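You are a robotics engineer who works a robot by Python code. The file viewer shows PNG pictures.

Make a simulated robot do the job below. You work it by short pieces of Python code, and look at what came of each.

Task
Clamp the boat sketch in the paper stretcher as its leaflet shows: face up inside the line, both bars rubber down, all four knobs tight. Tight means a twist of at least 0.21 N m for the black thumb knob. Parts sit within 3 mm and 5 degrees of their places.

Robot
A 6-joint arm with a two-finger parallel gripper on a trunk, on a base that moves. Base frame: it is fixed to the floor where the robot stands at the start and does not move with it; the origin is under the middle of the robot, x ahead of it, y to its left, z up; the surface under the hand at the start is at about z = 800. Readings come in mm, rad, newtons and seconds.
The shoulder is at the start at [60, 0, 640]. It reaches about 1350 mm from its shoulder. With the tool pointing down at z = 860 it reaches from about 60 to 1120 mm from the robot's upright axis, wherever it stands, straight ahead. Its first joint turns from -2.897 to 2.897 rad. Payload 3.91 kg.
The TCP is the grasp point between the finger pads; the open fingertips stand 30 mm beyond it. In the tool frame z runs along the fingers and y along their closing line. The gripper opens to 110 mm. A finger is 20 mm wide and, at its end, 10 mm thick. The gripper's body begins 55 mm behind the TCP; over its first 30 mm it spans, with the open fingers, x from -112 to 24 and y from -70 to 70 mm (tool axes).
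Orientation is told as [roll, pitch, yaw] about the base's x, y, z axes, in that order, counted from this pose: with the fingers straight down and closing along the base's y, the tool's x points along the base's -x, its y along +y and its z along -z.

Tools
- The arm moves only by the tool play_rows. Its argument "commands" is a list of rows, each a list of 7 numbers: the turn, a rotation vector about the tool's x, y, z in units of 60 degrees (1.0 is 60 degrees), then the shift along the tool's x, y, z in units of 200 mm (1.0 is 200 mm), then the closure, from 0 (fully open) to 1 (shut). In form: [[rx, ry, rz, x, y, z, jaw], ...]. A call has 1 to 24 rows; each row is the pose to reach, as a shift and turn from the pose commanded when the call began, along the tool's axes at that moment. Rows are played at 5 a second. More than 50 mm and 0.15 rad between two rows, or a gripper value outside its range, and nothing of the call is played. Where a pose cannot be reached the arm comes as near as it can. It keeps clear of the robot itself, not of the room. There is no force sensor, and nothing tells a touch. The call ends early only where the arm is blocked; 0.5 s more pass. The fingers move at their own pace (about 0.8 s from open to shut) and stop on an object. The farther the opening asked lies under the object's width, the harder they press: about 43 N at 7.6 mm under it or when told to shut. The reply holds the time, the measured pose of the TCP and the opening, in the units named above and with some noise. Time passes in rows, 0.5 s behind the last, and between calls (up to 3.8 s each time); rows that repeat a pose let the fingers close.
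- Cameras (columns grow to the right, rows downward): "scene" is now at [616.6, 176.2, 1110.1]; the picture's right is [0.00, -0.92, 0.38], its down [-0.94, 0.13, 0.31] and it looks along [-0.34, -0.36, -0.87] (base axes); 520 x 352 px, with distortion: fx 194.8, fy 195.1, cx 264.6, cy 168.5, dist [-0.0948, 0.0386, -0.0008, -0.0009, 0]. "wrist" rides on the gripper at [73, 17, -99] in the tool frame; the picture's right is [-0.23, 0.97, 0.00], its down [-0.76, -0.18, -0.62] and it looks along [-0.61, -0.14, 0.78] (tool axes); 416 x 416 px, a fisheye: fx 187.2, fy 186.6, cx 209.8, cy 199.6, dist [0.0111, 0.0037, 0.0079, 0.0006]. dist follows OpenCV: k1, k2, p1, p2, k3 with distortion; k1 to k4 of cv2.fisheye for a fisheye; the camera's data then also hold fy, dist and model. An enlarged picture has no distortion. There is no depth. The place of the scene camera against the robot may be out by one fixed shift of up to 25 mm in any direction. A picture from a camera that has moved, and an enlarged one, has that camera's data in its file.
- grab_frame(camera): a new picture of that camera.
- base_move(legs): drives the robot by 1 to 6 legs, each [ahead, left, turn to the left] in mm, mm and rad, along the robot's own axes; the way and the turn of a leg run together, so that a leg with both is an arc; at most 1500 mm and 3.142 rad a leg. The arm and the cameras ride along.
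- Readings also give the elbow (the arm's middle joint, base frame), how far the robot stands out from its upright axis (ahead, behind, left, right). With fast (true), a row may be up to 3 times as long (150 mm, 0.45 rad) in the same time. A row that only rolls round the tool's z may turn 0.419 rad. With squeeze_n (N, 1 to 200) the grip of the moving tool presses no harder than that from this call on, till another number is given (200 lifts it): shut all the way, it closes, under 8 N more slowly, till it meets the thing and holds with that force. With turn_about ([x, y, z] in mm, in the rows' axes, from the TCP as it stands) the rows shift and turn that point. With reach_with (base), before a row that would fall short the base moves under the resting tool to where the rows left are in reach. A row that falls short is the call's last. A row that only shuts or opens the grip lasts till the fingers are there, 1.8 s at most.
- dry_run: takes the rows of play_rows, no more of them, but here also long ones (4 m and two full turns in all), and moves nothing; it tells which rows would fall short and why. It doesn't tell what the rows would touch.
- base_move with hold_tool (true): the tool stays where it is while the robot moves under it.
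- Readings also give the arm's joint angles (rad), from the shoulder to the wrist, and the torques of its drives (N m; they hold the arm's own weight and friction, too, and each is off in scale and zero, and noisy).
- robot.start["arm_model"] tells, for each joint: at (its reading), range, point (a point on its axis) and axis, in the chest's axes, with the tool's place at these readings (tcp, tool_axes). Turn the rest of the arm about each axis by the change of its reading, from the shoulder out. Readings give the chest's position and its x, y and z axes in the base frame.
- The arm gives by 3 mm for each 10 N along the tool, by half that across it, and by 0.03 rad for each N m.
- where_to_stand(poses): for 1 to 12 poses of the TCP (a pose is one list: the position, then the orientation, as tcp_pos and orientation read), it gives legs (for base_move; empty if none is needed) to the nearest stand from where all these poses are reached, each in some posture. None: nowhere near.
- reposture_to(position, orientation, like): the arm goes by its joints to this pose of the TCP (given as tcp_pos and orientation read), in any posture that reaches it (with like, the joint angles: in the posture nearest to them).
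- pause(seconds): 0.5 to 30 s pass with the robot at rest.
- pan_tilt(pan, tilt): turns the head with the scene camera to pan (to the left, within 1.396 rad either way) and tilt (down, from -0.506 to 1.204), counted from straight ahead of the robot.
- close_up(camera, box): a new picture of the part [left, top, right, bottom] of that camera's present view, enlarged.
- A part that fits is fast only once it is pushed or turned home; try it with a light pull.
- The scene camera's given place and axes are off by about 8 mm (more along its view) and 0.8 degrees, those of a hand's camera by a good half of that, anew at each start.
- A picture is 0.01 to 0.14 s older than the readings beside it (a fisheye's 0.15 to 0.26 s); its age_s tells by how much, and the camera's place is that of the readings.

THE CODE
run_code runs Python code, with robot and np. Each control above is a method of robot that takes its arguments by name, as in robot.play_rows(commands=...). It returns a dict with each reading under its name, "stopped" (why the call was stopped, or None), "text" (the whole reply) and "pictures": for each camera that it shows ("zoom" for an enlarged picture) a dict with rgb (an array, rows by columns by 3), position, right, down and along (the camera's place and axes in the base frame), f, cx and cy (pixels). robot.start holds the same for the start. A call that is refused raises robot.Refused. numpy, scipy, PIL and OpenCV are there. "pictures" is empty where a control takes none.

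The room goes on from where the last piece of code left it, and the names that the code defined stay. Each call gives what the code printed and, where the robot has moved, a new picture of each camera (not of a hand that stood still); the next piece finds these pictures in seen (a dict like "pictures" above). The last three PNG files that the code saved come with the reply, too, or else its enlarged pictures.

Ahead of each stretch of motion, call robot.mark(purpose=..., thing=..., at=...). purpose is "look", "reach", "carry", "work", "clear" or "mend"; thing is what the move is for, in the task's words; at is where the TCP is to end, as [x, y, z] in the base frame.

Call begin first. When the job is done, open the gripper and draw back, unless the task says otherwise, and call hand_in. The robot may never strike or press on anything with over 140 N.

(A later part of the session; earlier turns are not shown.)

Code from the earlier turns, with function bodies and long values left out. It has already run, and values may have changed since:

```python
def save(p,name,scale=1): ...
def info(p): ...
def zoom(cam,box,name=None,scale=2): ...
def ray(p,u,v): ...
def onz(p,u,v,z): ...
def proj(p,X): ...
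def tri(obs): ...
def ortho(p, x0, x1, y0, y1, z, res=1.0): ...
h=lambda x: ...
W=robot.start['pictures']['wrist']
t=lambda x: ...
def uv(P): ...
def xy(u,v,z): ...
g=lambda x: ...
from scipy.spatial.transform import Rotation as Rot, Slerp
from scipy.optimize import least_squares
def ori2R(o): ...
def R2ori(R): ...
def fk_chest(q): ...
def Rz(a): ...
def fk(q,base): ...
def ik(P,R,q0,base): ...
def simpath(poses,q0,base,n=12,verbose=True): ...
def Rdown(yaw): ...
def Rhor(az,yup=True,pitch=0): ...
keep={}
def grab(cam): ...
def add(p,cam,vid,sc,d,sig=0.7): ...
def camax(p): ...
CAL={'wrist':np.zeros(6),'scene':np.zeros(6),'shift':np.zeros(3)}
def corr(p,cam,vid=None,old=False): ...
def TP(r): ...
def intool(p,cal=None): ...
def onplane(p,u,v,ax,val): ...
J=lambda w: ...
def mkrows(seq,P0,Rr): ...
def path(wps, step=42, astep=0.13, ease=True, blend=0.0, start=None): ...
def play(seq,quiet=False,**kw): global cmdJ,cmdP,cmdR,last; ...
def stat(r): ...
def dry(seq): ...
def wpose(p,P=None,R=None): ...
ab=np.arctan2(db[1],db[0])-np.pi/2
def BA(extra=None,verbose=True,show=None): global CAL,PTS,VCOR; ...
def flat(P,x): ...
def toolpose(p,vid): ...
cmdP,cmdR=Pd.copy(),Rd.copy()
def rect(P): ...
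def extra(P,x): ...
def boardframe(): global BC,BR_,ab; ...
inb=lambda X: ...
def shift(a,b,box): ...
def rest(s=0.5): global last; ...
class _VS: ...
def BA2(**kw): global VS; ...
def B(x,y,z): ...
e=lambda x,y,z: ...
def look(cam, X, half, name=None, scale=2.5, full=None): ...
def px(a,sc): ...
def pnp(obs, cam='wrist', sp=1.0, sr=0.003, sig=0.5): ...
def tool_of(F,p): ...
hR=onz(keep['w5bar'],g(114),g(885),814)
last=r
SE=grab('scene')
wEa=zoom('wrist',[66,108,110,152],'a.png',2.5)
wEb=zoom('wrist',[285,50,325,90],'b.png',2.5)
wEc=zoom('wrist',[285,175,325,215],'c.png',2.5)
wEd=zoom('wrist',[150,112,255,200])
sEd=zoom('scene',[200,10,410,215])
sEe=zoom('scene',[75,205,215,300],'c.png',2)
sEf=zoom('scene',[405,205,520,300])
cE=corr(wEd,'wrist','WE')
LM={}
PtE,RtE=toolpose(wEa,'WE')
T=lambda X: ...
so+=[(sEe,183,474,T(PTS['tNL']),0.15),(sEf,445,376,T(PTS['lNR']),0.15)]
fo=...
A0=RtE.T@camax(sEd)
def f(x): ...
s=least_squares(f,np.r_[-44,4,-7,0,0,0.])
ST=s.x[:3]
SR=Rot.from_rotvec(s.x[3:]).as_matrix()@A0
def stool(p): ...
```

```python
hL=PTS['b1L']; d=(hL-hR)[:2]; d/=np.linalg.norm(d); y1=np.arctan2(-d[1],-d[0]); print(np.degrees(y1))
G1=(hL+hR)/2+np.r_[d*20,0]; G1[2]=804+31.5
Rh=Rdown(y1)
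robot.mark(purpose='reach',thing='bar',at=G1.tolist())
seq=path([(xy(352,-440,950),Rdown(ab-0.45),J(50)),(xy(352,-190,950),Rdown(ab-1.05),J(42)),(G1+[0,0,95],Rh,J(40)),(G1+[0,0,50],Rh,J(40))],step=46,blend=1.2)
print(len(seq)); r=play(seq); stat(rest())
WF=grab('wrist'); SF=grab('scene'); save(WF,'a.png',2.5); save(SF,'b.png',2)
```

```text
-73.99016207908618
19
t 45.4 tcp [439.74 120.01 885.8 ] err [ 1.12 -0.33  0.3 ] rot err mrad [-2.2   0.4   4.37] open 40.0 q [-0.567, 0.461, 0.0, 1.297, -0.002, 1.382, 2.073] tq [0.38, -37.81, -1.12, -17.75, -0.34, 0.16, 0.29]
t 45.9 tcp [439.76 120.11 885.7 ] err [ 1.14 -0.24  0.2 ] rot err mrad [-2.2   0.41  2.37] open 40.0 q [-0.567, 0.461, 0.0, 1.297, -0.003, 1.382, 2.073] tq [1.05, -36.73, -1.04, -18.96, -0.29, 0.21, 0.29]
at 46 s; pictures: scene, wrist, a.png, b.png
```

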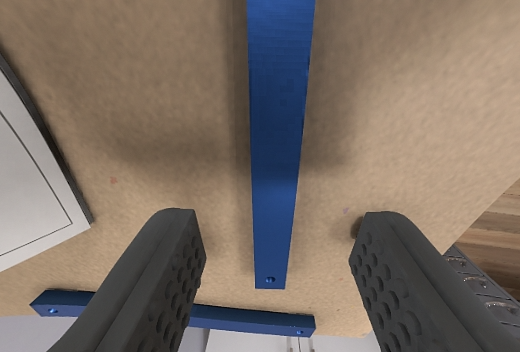

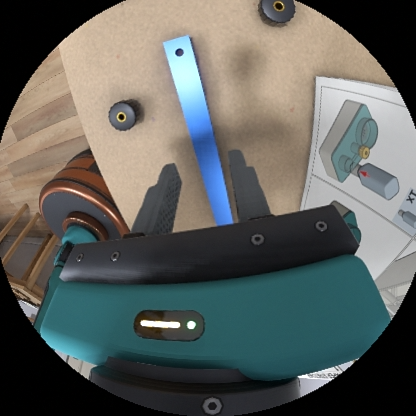

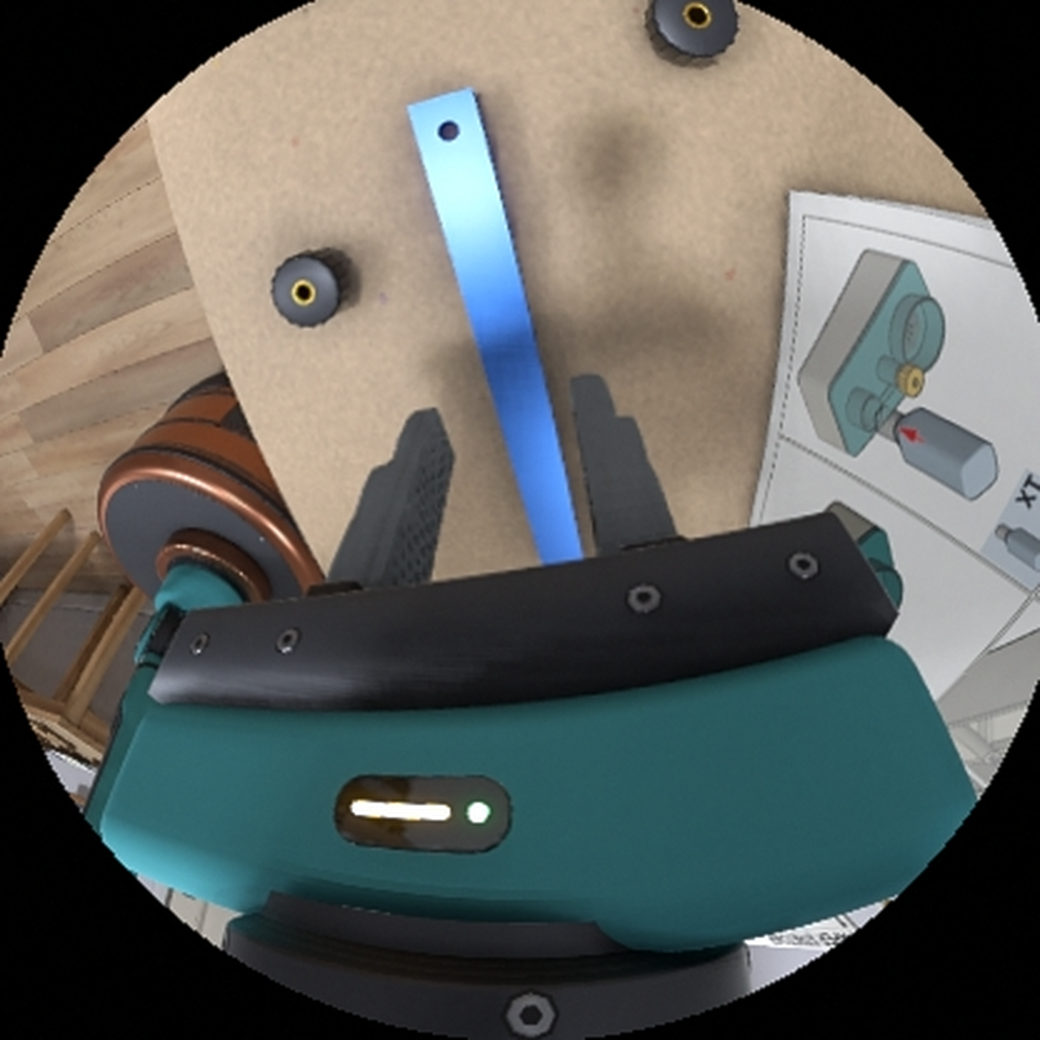

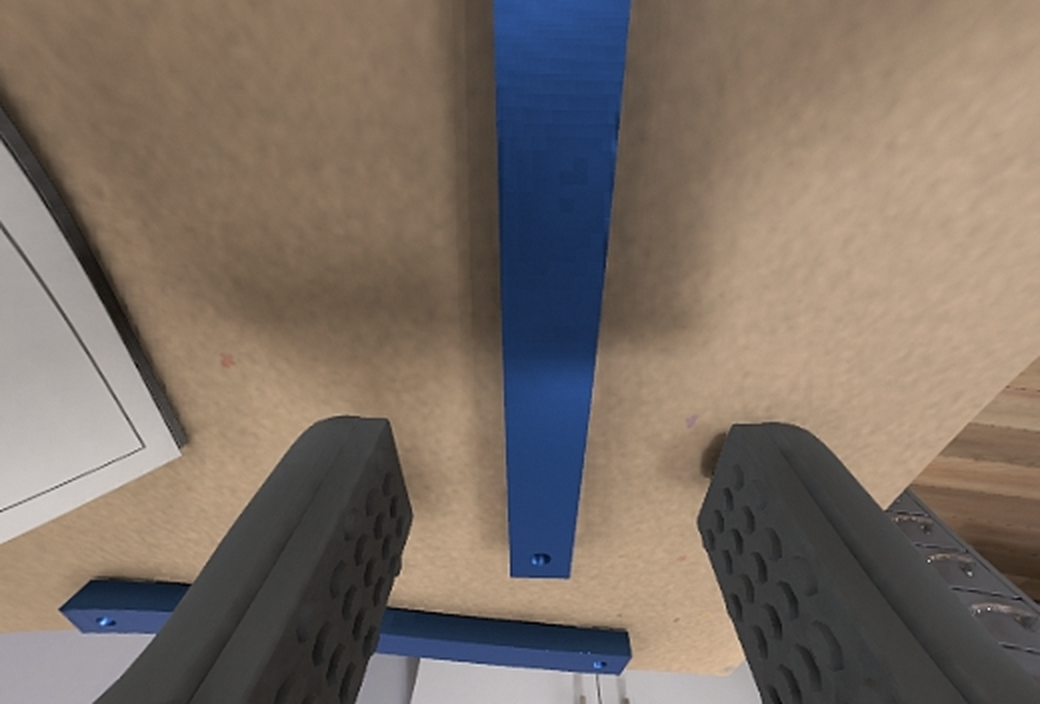

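```python
wFa=zoom('wrist',[157,28,203,74],'a.png',2.5); sFa=zoom('scene',[235,255,305,302],'b.png',2); sFb=zoom('scene',[22,275,112,335],'c.png',2)
wFb=zoom('wrist',[190,165,250,228]); wFk=zoom('wrist',[100,93,145,138]); sFc=zoom('scene',[265,300,335,347])
```

```text
at 46 s; pictures: a.png, b.png, c.png
```

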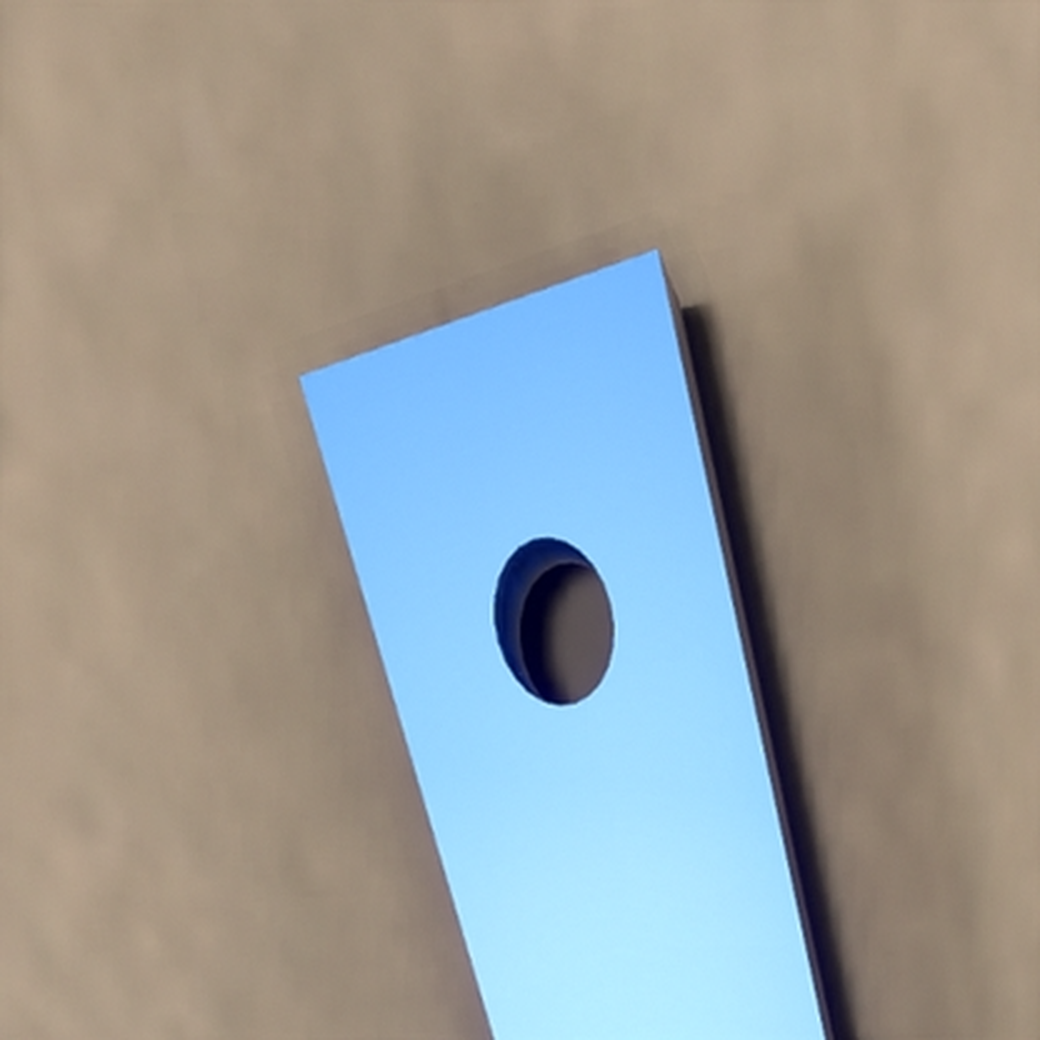

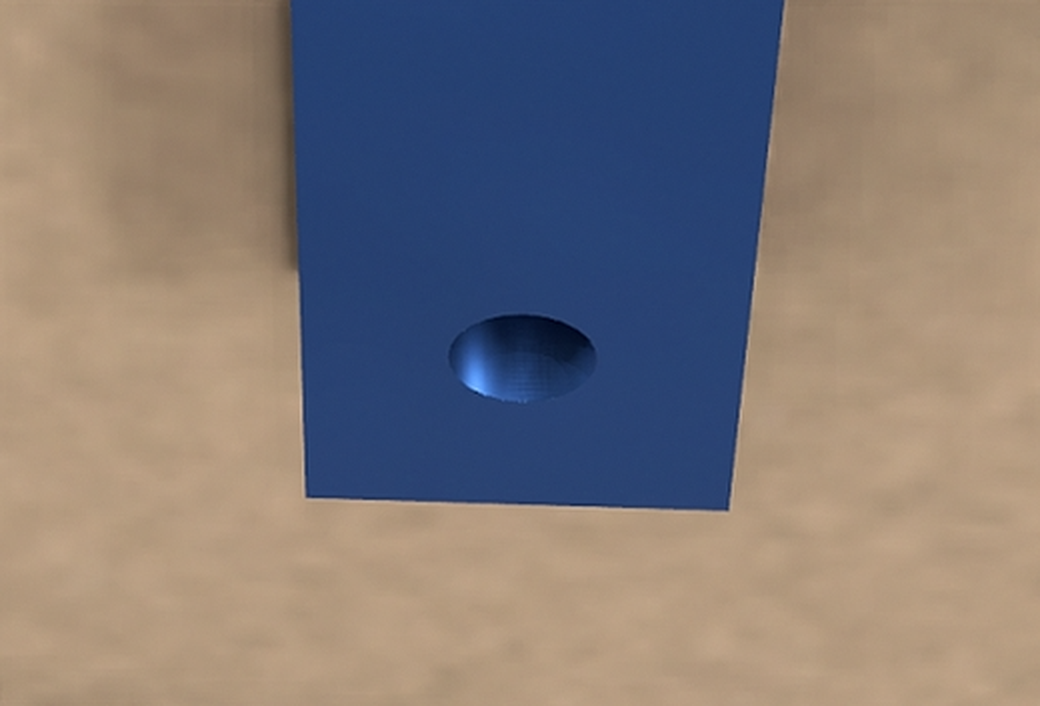

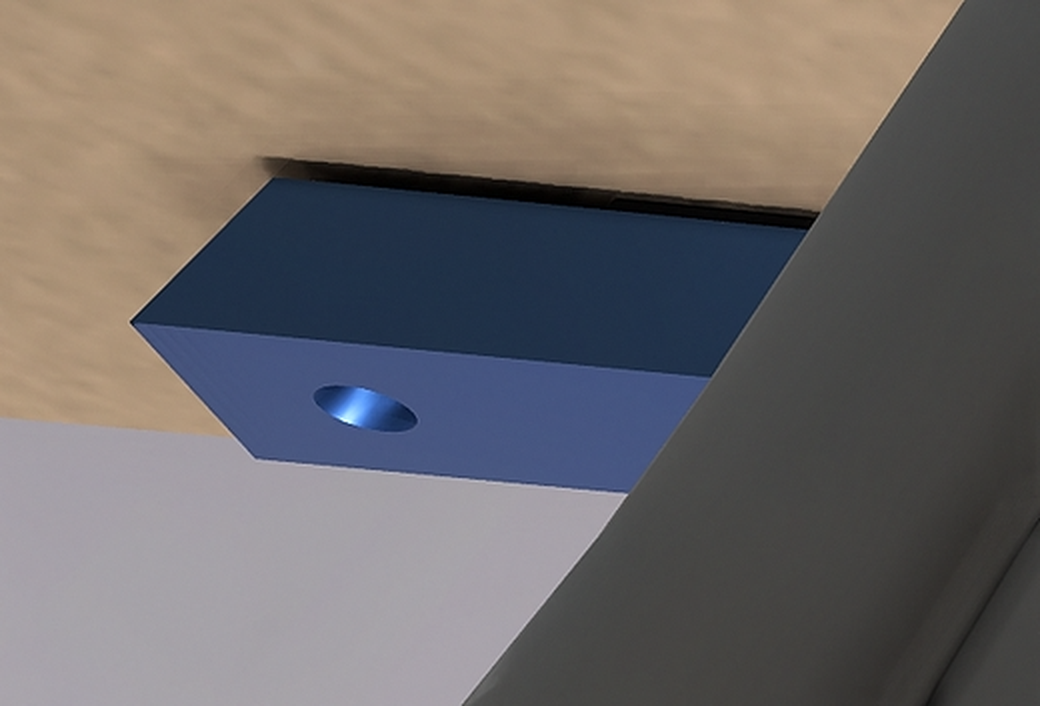

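```python
save(wFb,'a.png',2.5); save(wFk,'b.png',2.5); save(sFc,'c.png',2)
```

```text
at 46 s; pictures: a.png, b.png, c.png
```

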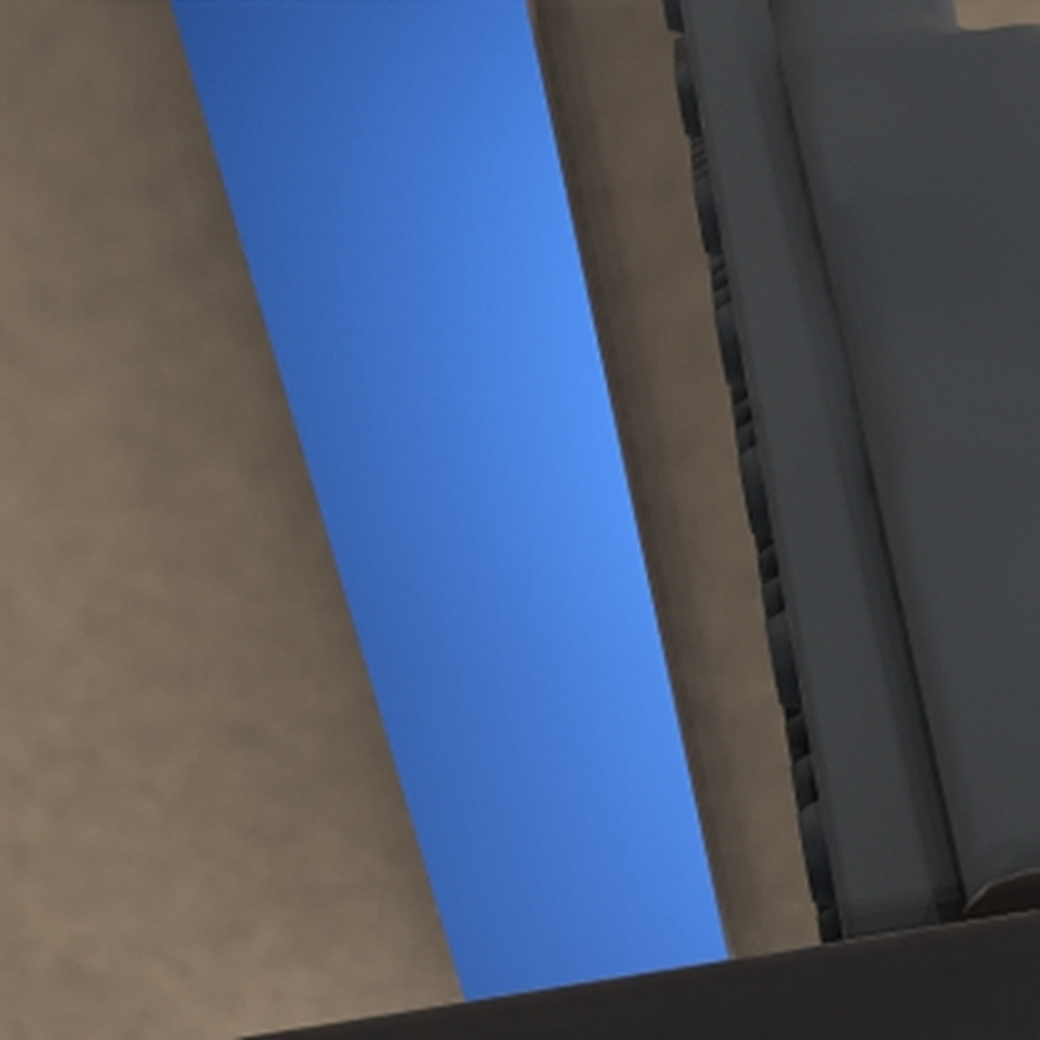

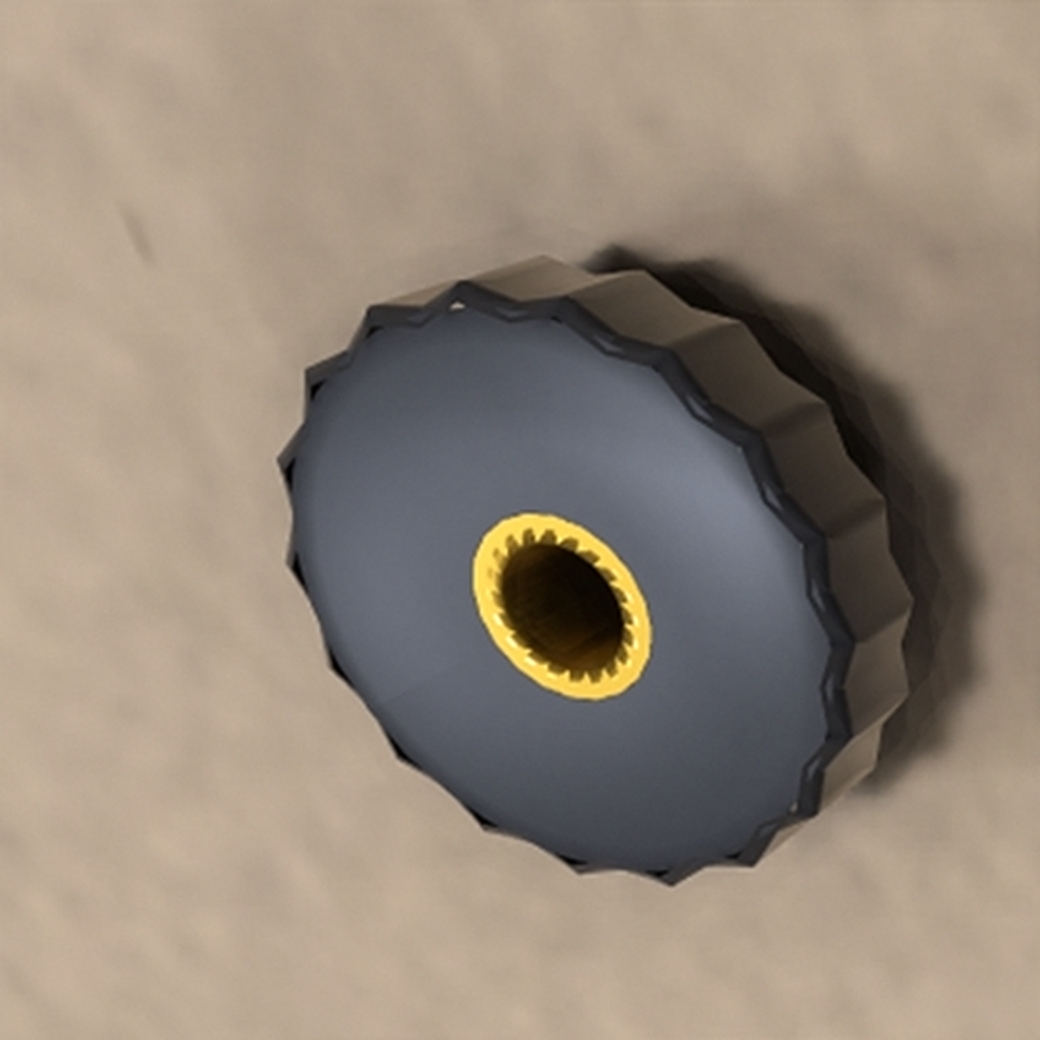

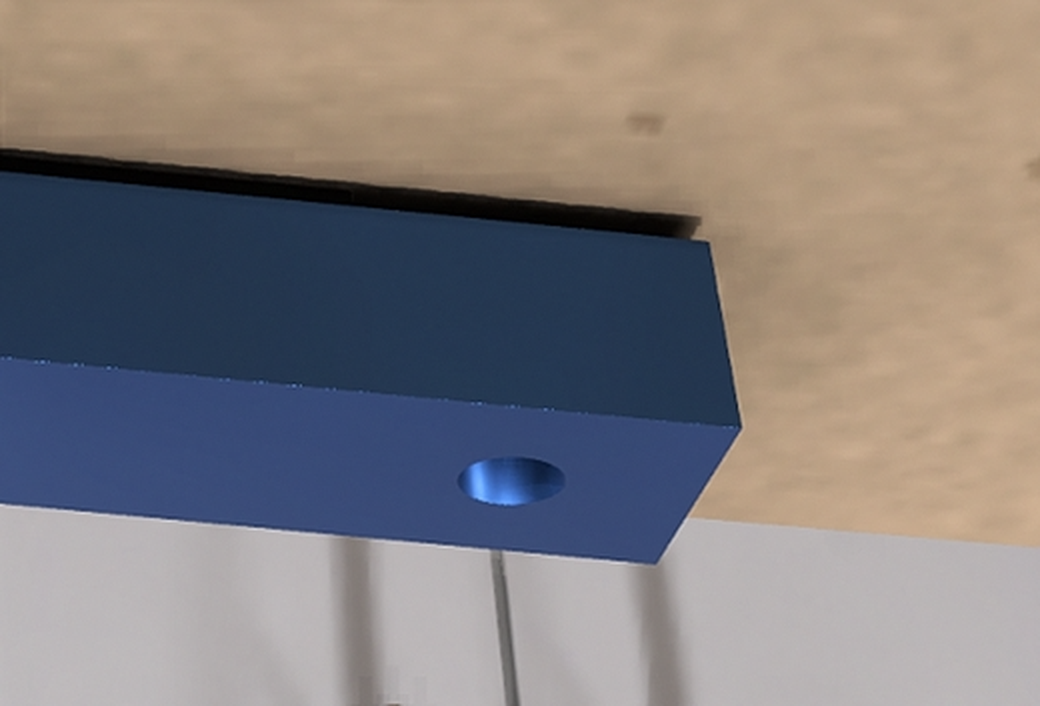

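```python
wa=intool(wFa); sa=stool(sFa)
pts={}
for n,a,b in [('c-',(300,377),(729,511)),('c+',(658,249),(306,497)),('hole',(554,621),(522,358))]:
    pts[n],er=tri([(wa,g(a[0]),g(a[1])),(sa,h(b[0]),h(b[1]))]); print(n,pts[n],er)
zb=np.mean([p[2] for p in pts.values()]); print('top z tool',zb,'world',cmdP[2]-zb)
print('hole',[onplane(wa,g(a),g(b),2,zb) for a,b in [(494,605),(614,632),(545,537),(562,706)]])
print('bottom corner',tri([(wa,g(681),g(307)),(dict(wa,position=pts['c+'],right=np.array([1.,0,0]),down=np.array([0,1.,0]),along=np.array([0,0,1.])),wa['cx'],wa['cy'])]))
wb=intool(wFb); print('edges',[onplane(wb,g(a),g(b),2,zb) for a,b in [(170,0),(466,1001),(526,0),(727,960)]])
w=lambda X:cmdP+cmdR@X
b2a=onplane(stool(sFb),h(366),h(408),2,zb); b2b=onplane(stool(sFc),h(511),h(481),2,zb); print('bar2 holes',uv(w(b2a)),uv(w(b2b)),np.linalg.norm(b2a-b2b))
add(wFa,'wrist','WF',2.5,{'b1L':(554,621)},0.5); add(wFk,'wrist','WF',2.5,{'k2':(562,607)},0.5); add(WF,'wrist','WF',2.5,{'k1':(697,16)},0.4)
BA2(show='kb')
c=corr(wFk,'wrist','WF'); zk=PTS['k2'][2]; print([np.linalg.norm((onz(c,g(a),g(b),zk-1.2)-PTS['k2'])[:2]) for a,b in [(278,461),(461,281),(854,640),(672,885),(398,757)]],[np.linalg.norm((onz(c,g(a),g(b),zk)-PTS['k2'])[:2]) for a,b in [(473,580),(651,632)]])
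```

```text
c- [105.65  -4.65  73.86] [5.7, 5.7]
c+ [105.07  17.81  73.88] [6.1, 6.1]
hole [92.42  6.47 74.3 ] [6.0, 6.0]
top z tool 74.01272870859516 world 811.4872712914048
hole [array([94.37, -2.87, 74.01]), array([91.53,  4.  , 74.01]), array([96.42,  1.28, 74.01]), array([89.11, -0.35, 74.01])]
bottom corner (array([104.36,  15.05,  75.21]), [2.9, 2.9])
edges [array([-18.42, -11.42,  74.01]), array([-113.4 ,  -12.02,   74.01]), array([-23.59,  10.73,  74.01]), array([-113.47,    9.86,   74.01])]
bar2 holes [636.36 294.96 811.49] [401.91 302.44 811.49] 234.56560524074737
cost 50.5 n 121 worst [('S6', 'tFR', 1.7), ('W0', 'k2', 1.6), ('W0', 'bFL', 1.6), ('S6', 'lFR', 1.5), ('S0', 'bNL', 1.4)]
wrist [6.04 2.83 2.59] [-5.39 -3.08 -0.3 ] sd [0.26 0.28 0.56] [1.41 1.19 1.12]
scene [ 0.15 -3.59 -6.6 ] [4.08 0.23 1.83] shift [-2.83 10.04 -6.33] bo [1.29 0.5 ] 0.3
b1L [429.72 211.44 811.9 ] [0.75 0.69 1.52]
bFL [ 525.56 -460.05  825.  ] [0.55 0.45 0.64]
bFR [ 507.89 -717.66  825.07] [0.66 0.58 0.65]
bNL [ 347.65 -448.23  824.9 ] [0.48 0.42 0.62]
bNLb [ 347.58 -448.47  804.08] [0.49 0.44 0.66]
bNR [ 330.11 -705.41  825.16] [0.55 0.61 0.65]
k1 [513.37 245.1  818.37] [0.74 0.78 0.8 ]
k2 [366.47 165.95 818.34] [0.81 0.66 0.81]
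k3 [ 663.87 -880.81  818.34] [1.24 1.02 0.75]
[np.float64(14.990129447083032), np.float64(15.010929923266934), np.float64(15.138191548885471), np.float64(15.023107648566004), np.float64(14.945635370262709)] [np.float64(4.577873098893725), np.float64(4.634342399447661)]
at 46 s; pictures: none, as the robot has not moved
```

```python
sf=stool(SF); print([onplane(sf,h(a),h(b),2,29.7) for a,b in [(388,418),(413,515),(733,424),(698,523)]])
print(cmdR.T@(SF['position']-cmdP), Rot.from_matrix(cmdR.T@camax(SF)@SR.T).as_rotvec()*1000, last['head pan, tilt'])
print('corr',cmdR.T@(corr(SF,'scene')['position']-cmdP), 'earlier',RtE.T@(corr(SE,'scene')['position']-PtE))
wf=intool(WF); print([onplane(wf,g(a),g(b),2,29.7) for a,b in [(436,408),(455,457),(571,378)]])
```

```text
[array([-16.29,  32.43,  29.7 ]), array([ 2.59, 32.43, 29.7 ]), array([-16.25,  -9.24,  29.7 ]), array([ 3.11, -9.5 , 29.7 ])]
[-44.28   4.11  -7.5 ] [ 1.98 -5.43 -4.37] [0.03, 0.518]
corr [-40.46   1.64  -5.14] earlier [-46.81  13.04  -6.48]
[array([  9.89, -21.3 ,  29.7 ]), array([ -9.09, -21.19,  29.7 ]), array([10.12, 21.17, 29.7 ])]
at 46 s; pictures: none, as the robot has not moved
```

```python
sFf=zoom('scene',[170,195,390,280],'a.png',2)
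```

```text
at 46 s; pictures: a.png
```

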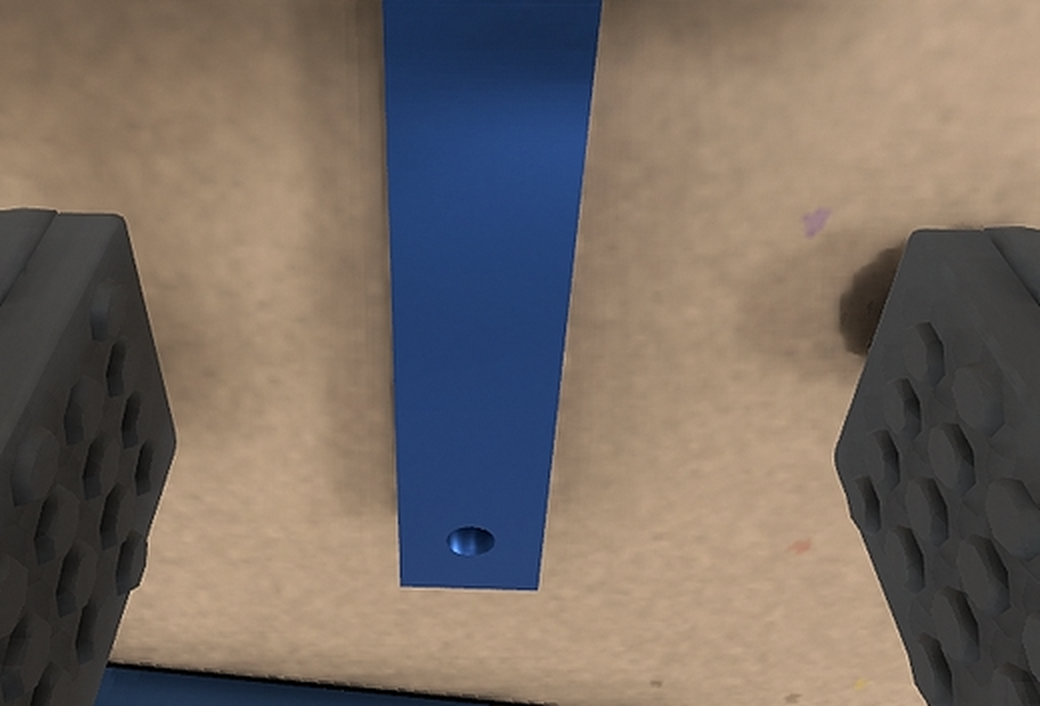

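```python
dF=[ray(dict(stool(sFf)),h(a),h(b))[1] for a,b in [(123,215),(177,445),(911,230),(834,459)]]
XF=[np.array(x) for x in [(-9.3,20.75,29.7),(9.8,20.75,29.7),(-9.3,-20.75,29.7),(9.8,-20.75,29.7)]]
s=least_squares(lambda x:np.concatenate([np.cross(X-x,d) for X,d in zip(XF,dF)]),ST); STF=s.x; print(STF,s.cost)
M=(cmdR.T-RtE.T)[:2,:2]; shw=np.r_[np.linalg.solve(M,(STF-ST)[:2]),(Rz(0.22)@CAL['shift'])[2]]; ST0=ST-RtE.T@shw; print('shift',shw,Rz(0.22)@CAL['shift'],ST0)
def stool(p,R=None):
    q=dict(p); q['position']=ST0+(cmdR if R is None else R).T@shw; q['right'],q['down'],q['along']=SR.T; return q
sa=stool(sFa)
for n,a,b in [('c-',(300,377),(729,511)),('c+',(658,249),(306,497)),('hole',(554,621),(522,358))]:
    pts[n],er=tri([(wa,g(a[0]),g(a[1])),(sa,h(b[0]),h(b[1]))]); print(n,pts[n],er)
zb=np.mean([p[2] for p in pts.values()]); print('top z tool',zb,'world',cmdP[2]-zb)
print('hole',[onplane(wa,g(a),g(b),2,zb) for a,b in [(494,605),(614,632),(545,537),(562,706)]])
print('edges',[onplane(wb,g(a),g(b),2,zb) for a,b in [(170,0),(466,1001),(526,0),(727,960)]])
b2a=onplane(stool(sFb),h(366),h(408),2,zb); b2b=onplane(stool(sFc),h(511),h(481),2,zb); print('bar2 holes',uv(w(b2a)),uv(w(b2b)),np.linalg.norm(b2a-b2b))
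sc_=stool(sFc); top=onplane(sc_,h(742),h(428),2,zb); print('side',top,onplane(sc_,h(709),h(241),0,top[0]),'rubber',onplane(sc_,h(352),h(185),0,top[0]+1.5))
c=corr(keep['w_left'],'wrist','W0',old=True); print('bar2 far hole W0',uv(onz(c,g(527),g(901),cmdP[2]-zb)))
c=corr(keep['s_b2'],'scene','S0',old=True); print('bar2 near hole S0',uv(onz(c,h(538),h(508),cmdP[2]-zb)))
```

```text
[-41.02   2.61  -5.21] 0.02584986435269434
shift [-4.49  9.44 -6.33] [-4.96  9.18 -6.33] [-51.33   4.33 -11.64]
c- [105.36  -9.99  71.19] [0.0, 0.0]
c+ [105.21  11.89  71.16] [0.0, 0.0]
hole [92.47  0.86 71.34] [0.0, 0.0]
top z tool 71.22904773278707 world 814.2709522672129
hole [array([93.95, -2.48, 71.23]), array([91.15,  4.28, 71.23]), array([95.97,  1.6 , 71.23]), array([88.77, -0.  , 71.23])]
edges [array([-17.02, -10.89,  71.23]), array([-110.48,  -11.49,   71.23]), array([-22.11,  10.9 ,  71.23]), array([-110.54,   10.04,   71.23])]
bar2 holes [617.88 292.91 814.27] [391.65 300.13 814.27] 226.34725092254274
side [174.03 -43.26  71.23] [174.03 -43.19  81.72] rubber [175.53 -18.6   84.98]
bar2 far hole W0 [614.47 288.91 814.27]
bar2 near hole S0 [391.72 296.29 814.27]
at 46 s; pictures: none, as the robot has not moved
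```

```python
def trot(R,rx=0,ry=0,rz=0): return R@Rot.from_rotvec([rx,ry,rz]).as_matrix()
Rg1=trot(cmdR,rz=0.0078); Pg1=cmdP+cmdR@np.array([0,0.15,50.3]); Ptop=cmdP.copy()
robot.mark(purpose='reach',thing='bar',at=Pg1.tolist())
r=play([(Pg1+[0,0,32],Rg1,J(38)),(Pg1+[0,0,11],Rg1,J(34)),(Pg1+[0,0,2],Rg1,J(32)),(Pg1,Rg1,J(32)),(Pg1,Rg1,1.0)])
def studpose(side,zbar,hx,hy=0,ang=0):
    # hand pose with the left hole (tool hx,hy; bar turned by ang) over the left stud; zbar: TCP height over the board
    R=trot(Rdown(ab-np.pi/2),rz=-ang); Sx=PTS['t'+side+'L'].copy(); P=Sx-R@np.array([hx,hy,0]); P[2]=BC[2]+zbar; return P,R
Pf,Rf=studpose('F',31+1.1+0.9,92.5)
robot.mark(purpose='carry',thing='bar',at=Pf.tolist())
r=play([(Pg1+[0,0,10],Rg1,1.0),(Pg1+[0,0,32],Rg1,1.0),(Pg1+[-6,0,45],Rg1,1.0)]); stat(rest())
wGa=zoom('wrist',[145,22,205,82],'a.png',2.5); SG=grab('scene'); save(SG,'b.png',2); wGb=zoom('wrist',[165,130,255,228],'c.png',2.5)
```

```text
t 47.6 tcp [437.3  120.55 836.1 ] err [-1.47  0.2   0.9 ] rot err mrad [ 0.    0.   -2.83] open 21.6 q [-0.567, 0.471, 0.0, 1.372, 0.0, 1.295, 2.087] tq [1.2, -37.81, -1.03, -17.52, -0.4, 0.19, 0.28]
t 48.7 tcp [432.53 120.   881.4 ] err [-0.34 -1.43  1.2 ] rot err mrad [ 0.53 -1.93 -2.83] open 21.6 q [-0.572, 0.449, 0.0, 1.319, -0.002, 1.367, 2.093] tq [-0.17, -36.56, -0.78, -18.32, -0.16, 0.2, 0.34]
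t 49.2 tcp [432.53 120.   881.5 ] err [-0.34 -1.43  1.3 ] rot err mrad [ 0.    0.   -2.83] open 21.6 q [-0.572, 0.449, 0.0, 1.319, -0.002, 1.367, 2.093] tq [-0.34, -38.4, -1.36, -19.25, -0.31, 0.16, 0.33]
at 49 s; pictures: scene, wrist, a.png, b.png, c.png
```

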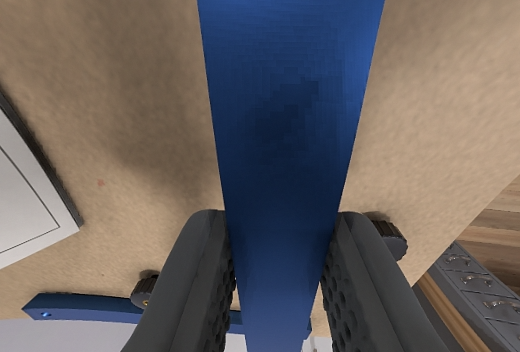

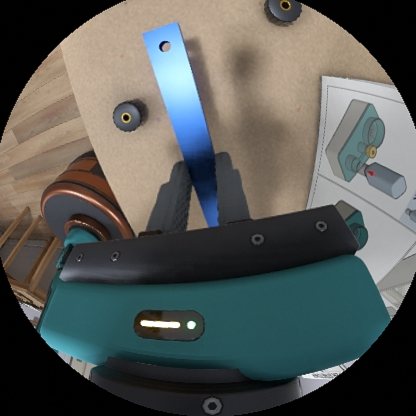

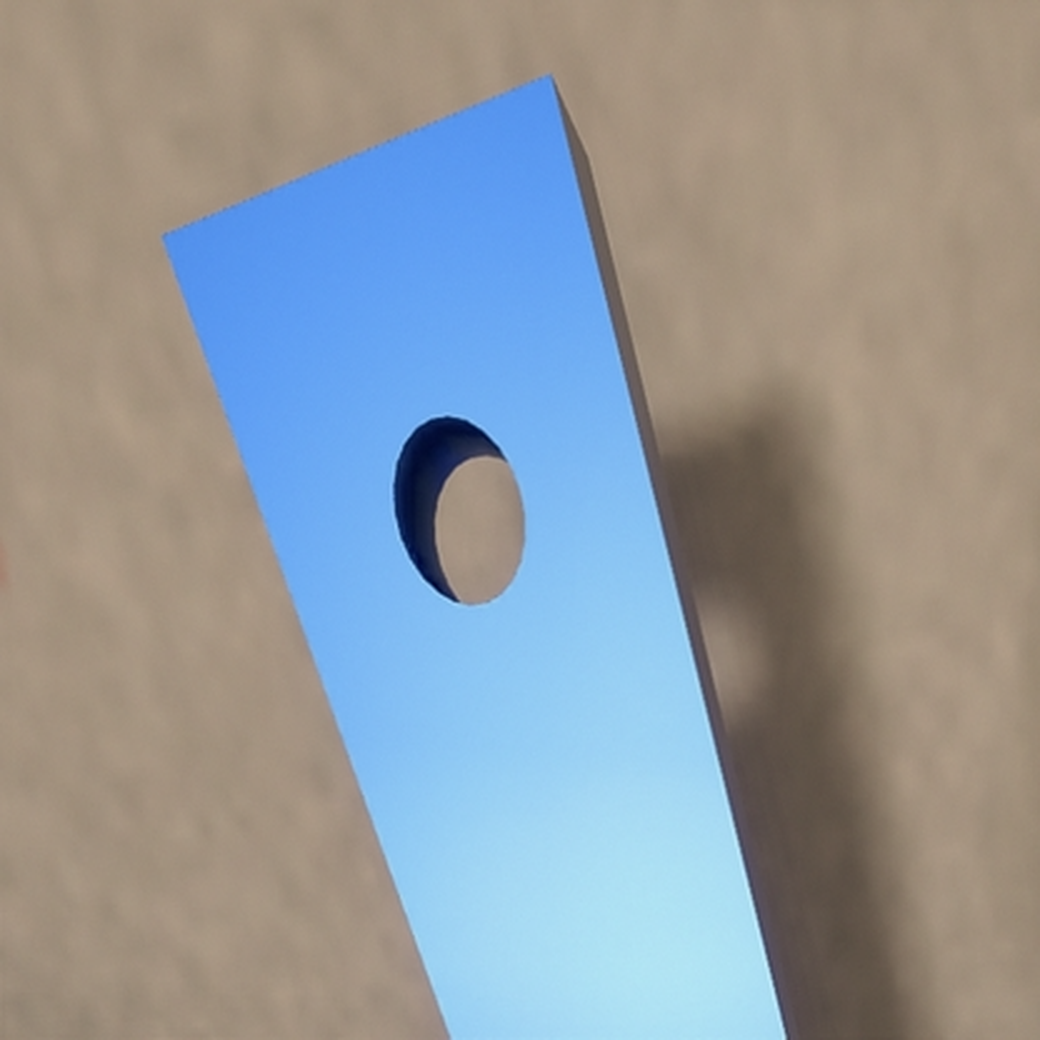

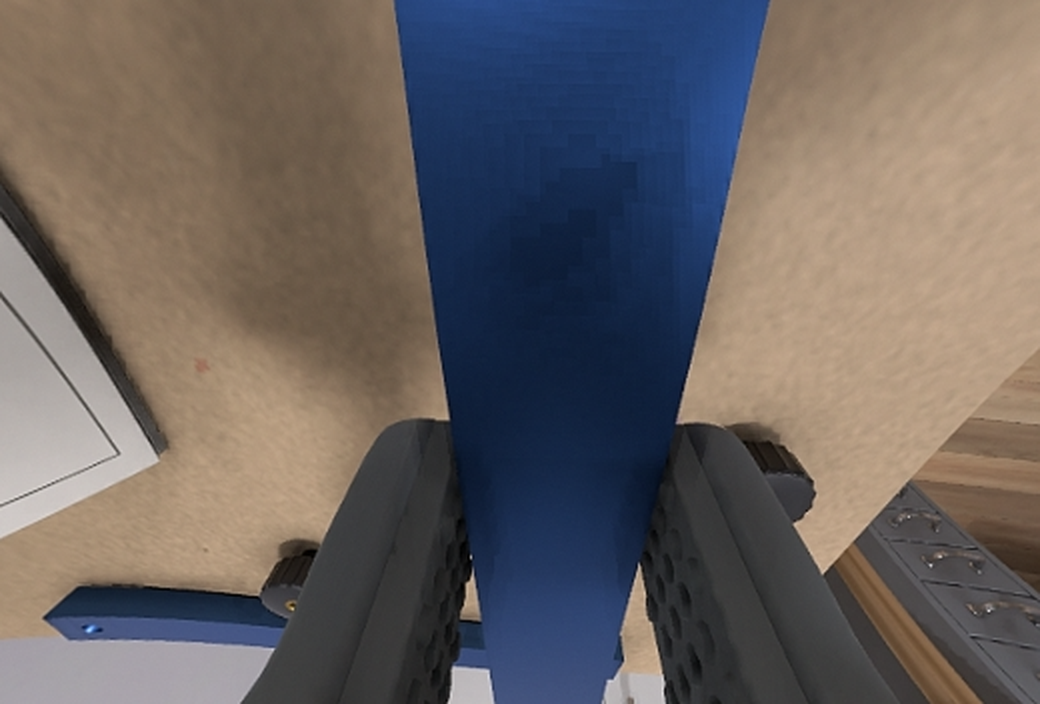

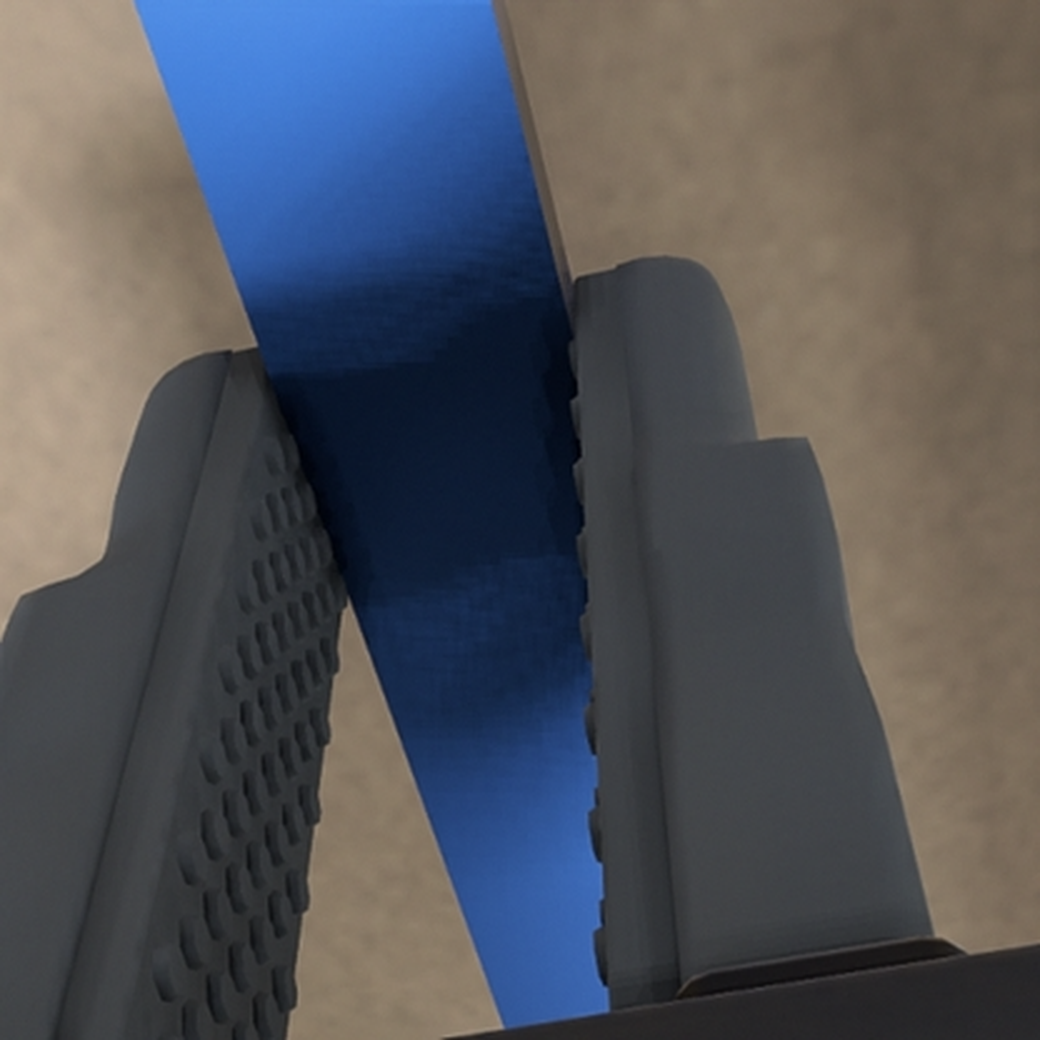

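```python
from scipy.ndimage import map_coordinates, gaussian_filter
def edge_pts(p,img,X,Tn,rng=6,sign=0,thr=2.0):
    # X: model points, Tn: a point a little outside; gives the measured pixel of the edge, or nan
    a=proj(p,X); b=proj(p,Tn); n=b-a; n/=np.linalg.norm(n,axis=1)[:,None]
    ts=np.arange(-rng,rng+.01,0.25); Q=a[:,None]+n[:,None]*ts[None,:,None]; H,Wd=img.shape
    ok=np.isfinite(Q).all((1,2))&(Q[...,0].min(1)>1)&(Q[...,0].max(1)<Wd-2)&(Q[...,1].min(1)>1)&(Q[...,1].max(1)<H-2)
    Q=np.nan_to_num(Q); v=map_coordinates(img,[Q[...,1],Q[...,0]],order=3,mode='nearest'); gr=np.gradient(v,0.25,axis=1); gr=np.abs(gr) if sign==0 else gr*sign
    k=gr.argmax(1); m=gr.max(1); ok&=(k>1)&(k<len(ts)-2)&(m>thr); k=np.clip(k,1,len(ts)-2); i=np.arange(len(k))
    den=gr[i,k-1]-2*gr[i,k]+gr[i,k+1]; off=0.5*(gr[i,k-1]-gr[i,k+1])/np.where(den==0,1,den)
    return a+n*(ts[k]+0.25*off)[:,None],n,ok
def blue(p):
    im=p['rgb'].astype(float); return gaussian_filter(im[...,2]-im[...,0],0.6)
def barmodel(x,Lx):
    return x[:3]+Lx@Rot.from_rotvec(x[3:6]).as_matrix().T
def barfit(views,x0,draw=None):
    # views: (picture in the tool frame, kind, weight); bar frame: origin the hole's top centre, x toward the near end
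    x=np.array(x0,float); hw=10.95; an=np.linspace(0,2*np.pi,28,endpoint=False)
    def model(kind):
        L=[];O=[];S_=[]
        xs={'end':np.arange(-40,11,2.),'mid':np.r_[np.arange(-78,-30,2.),np.arange(-150,-118,2.)],'scene':np.r_[np.arange(-145,-112,2.)]}[kind]
        for s_ in(-1,1):
            for u in xs: L.append([u,s_*hw,0]);O.append([u,s_*(hw+.5),0]);S_.append(-1)
        if kind=='end':
            for v in np.arange(-9,9.1,1.5): L.append([12.8,v,0]);O.append([13.3,v,0]);S_.append(-1)
            for t_ in an: L.append([3.65*np.cos(t_),3.65*np.sin(t_),0]);O.append([3.2*np.cos(t_),3.2*np.sin(t_),0]);S_.append(-1)
        return np.array(L),np.array(O)
    ims=[blue(v[0]) if v[1]!='end' else gaussian_filter(v[0]['rgb'][...,2].astype(float)*1.5-v[0]['rgb'][...,0]*0.8,0.6) for v in views]
    for rng in (14,6,3):
        dat=[]
        for (p,kind,wt),im in zip(views,ims):
            L,O=model(kind); q,n,ok=edge_pts(p,im,barmodel(x,L),barmodel(x,O),rng,-1); dat.append((p,L[ok],q[ok],n[ok],wt))
        f=lambda x:np.concatenate([((proj(p,barmodel(x,L))-q)*n).sum(1)*wt for p,L,q,n,wt in dat]+[[x[3]/0.01]])
        s=least_squares(f,x,loss='soft_l1',f_scale=0.4,x_scale=[1,1,1,.01,.01,.01]); x=s.x
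    print('bar hole',x[:3],'rot mrad',x[3:]*1000,'n',[len(d[1]) for d in dat],'med res %.2f'%np.median(np.abs(s.fun)),'far hole',barmodel(x,np.array([[-223.2,0,0]]))[0])
    return x
xb=barfit([(intool(wGa),'end',1),(intool(wGb),'mid',1),(stool(SG),'scene',0.3)],[93,0,21.5,0,0,0])
xb_=barfit([(intool(wGa),'end',1),(intool(wGb),'mid',1)],xb)
```

```text
bar hole [91.96 -0.48 22.12] rot mrad [-13.43   7.93  -5.13] n [76, 38, 28] med res 0.14 far hole [-131.23    0.68   23.88]
bar hole [91.97 -0.48 22.21] rot mrad [-6.05 14.02 -3.48] n [76, 38] med res 0.13 far hole [-131.21    0.31   25.34]
at 49 s; pictures: none, as the robot has not moved
```

```python
def barpose(side,xb,zb_,lvl=1.0):
    # hand pose that puts the near hole over the left stud, the bar along the studs and level; zb_: height of the bar's top over the board
    Rbar=Rot.from_rotvec([0,xb[4]*lvl,xb[5]]).as_matrix(); R=Rdown(ab-np.pi/2)@Rbar.T
    X=PTS['t'+side+'L'].copy(); X[2]=BC[2]+zb_; return X-R@xb[:3],R
Ph,Rh=barpose('F',xb,21+11.3+4.5); print(uv(Ph))
seq=path([(xy(352,-120,950),Rdown(ab-1.48),1.0),(xy(352,-470,950),Rh,1.0),(Ph+[0,0,28],Rh,1.0),(Ph,Rh,1.0)],step=44,blend=1.1)
for P,R,j in seq: print(np.round(uv(P)),end=' ')
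r=play(seq); stat(rest())
WH=grab('wrist'); SH=grab('scene'); save(WH,'a.png',2.5); save(SH,'b.png',2)
wHa=zoom('wrist',[145,22,205,82],'c.png',2.5); wHb=zoom('wrist',[165,130,255,228])
```

```text
[ 494.66 -567.74  884.87]
[426. 102. 886.] [414.  64. 897.] [401.  25. 908.] [388. -13. 919.] [375. -51. 930.] [363. -90. 941.] [ 355. -130.  947.] [ 352. -171.  950.] [ 352. -213.  950.] [ 352. -255.  950.] [ 352. -297.  950.] [ 352. -339.  950.] [ 352. -381.  950.] [ 352. -423.  950.] [ 361. -460.  948.] [ 383. -490.  942.] [ 416. -514.  933.] [ 450. -537.  925.] [ 479. -557.  911.] [ 495. -568.  897.] [ 495. -568.  885.] t 54.7 tcp [ 494.76 -566.6   884.2 ] err [ 0.1   1.14 -0.67] rot err mrad [1.91 0.23 1.27] open 21.2 q [0.297, 0.335, 0.0, 1.484, -0.005, 1.318, 1.386] tq [-0.64, -33.98, -1.64, -17.16, -0.35, 0.08, 0.34]
t 55.2 tcp [ 494.78 -566.5   884.1 ] err [ 0.12  1.24 -0.77] rot err mrad [1.91 0.23 1.27] open 21.2 q [0.297, 0.335, 0.0, 1.484, -0.005, 1.318, 1.386] tq [-0.45, -33.12, -0.29, -18.79, -0.31, 0.02, 0.32]
at 55 s; pictures: scene, wrist, a.png, b.png, c.png
```

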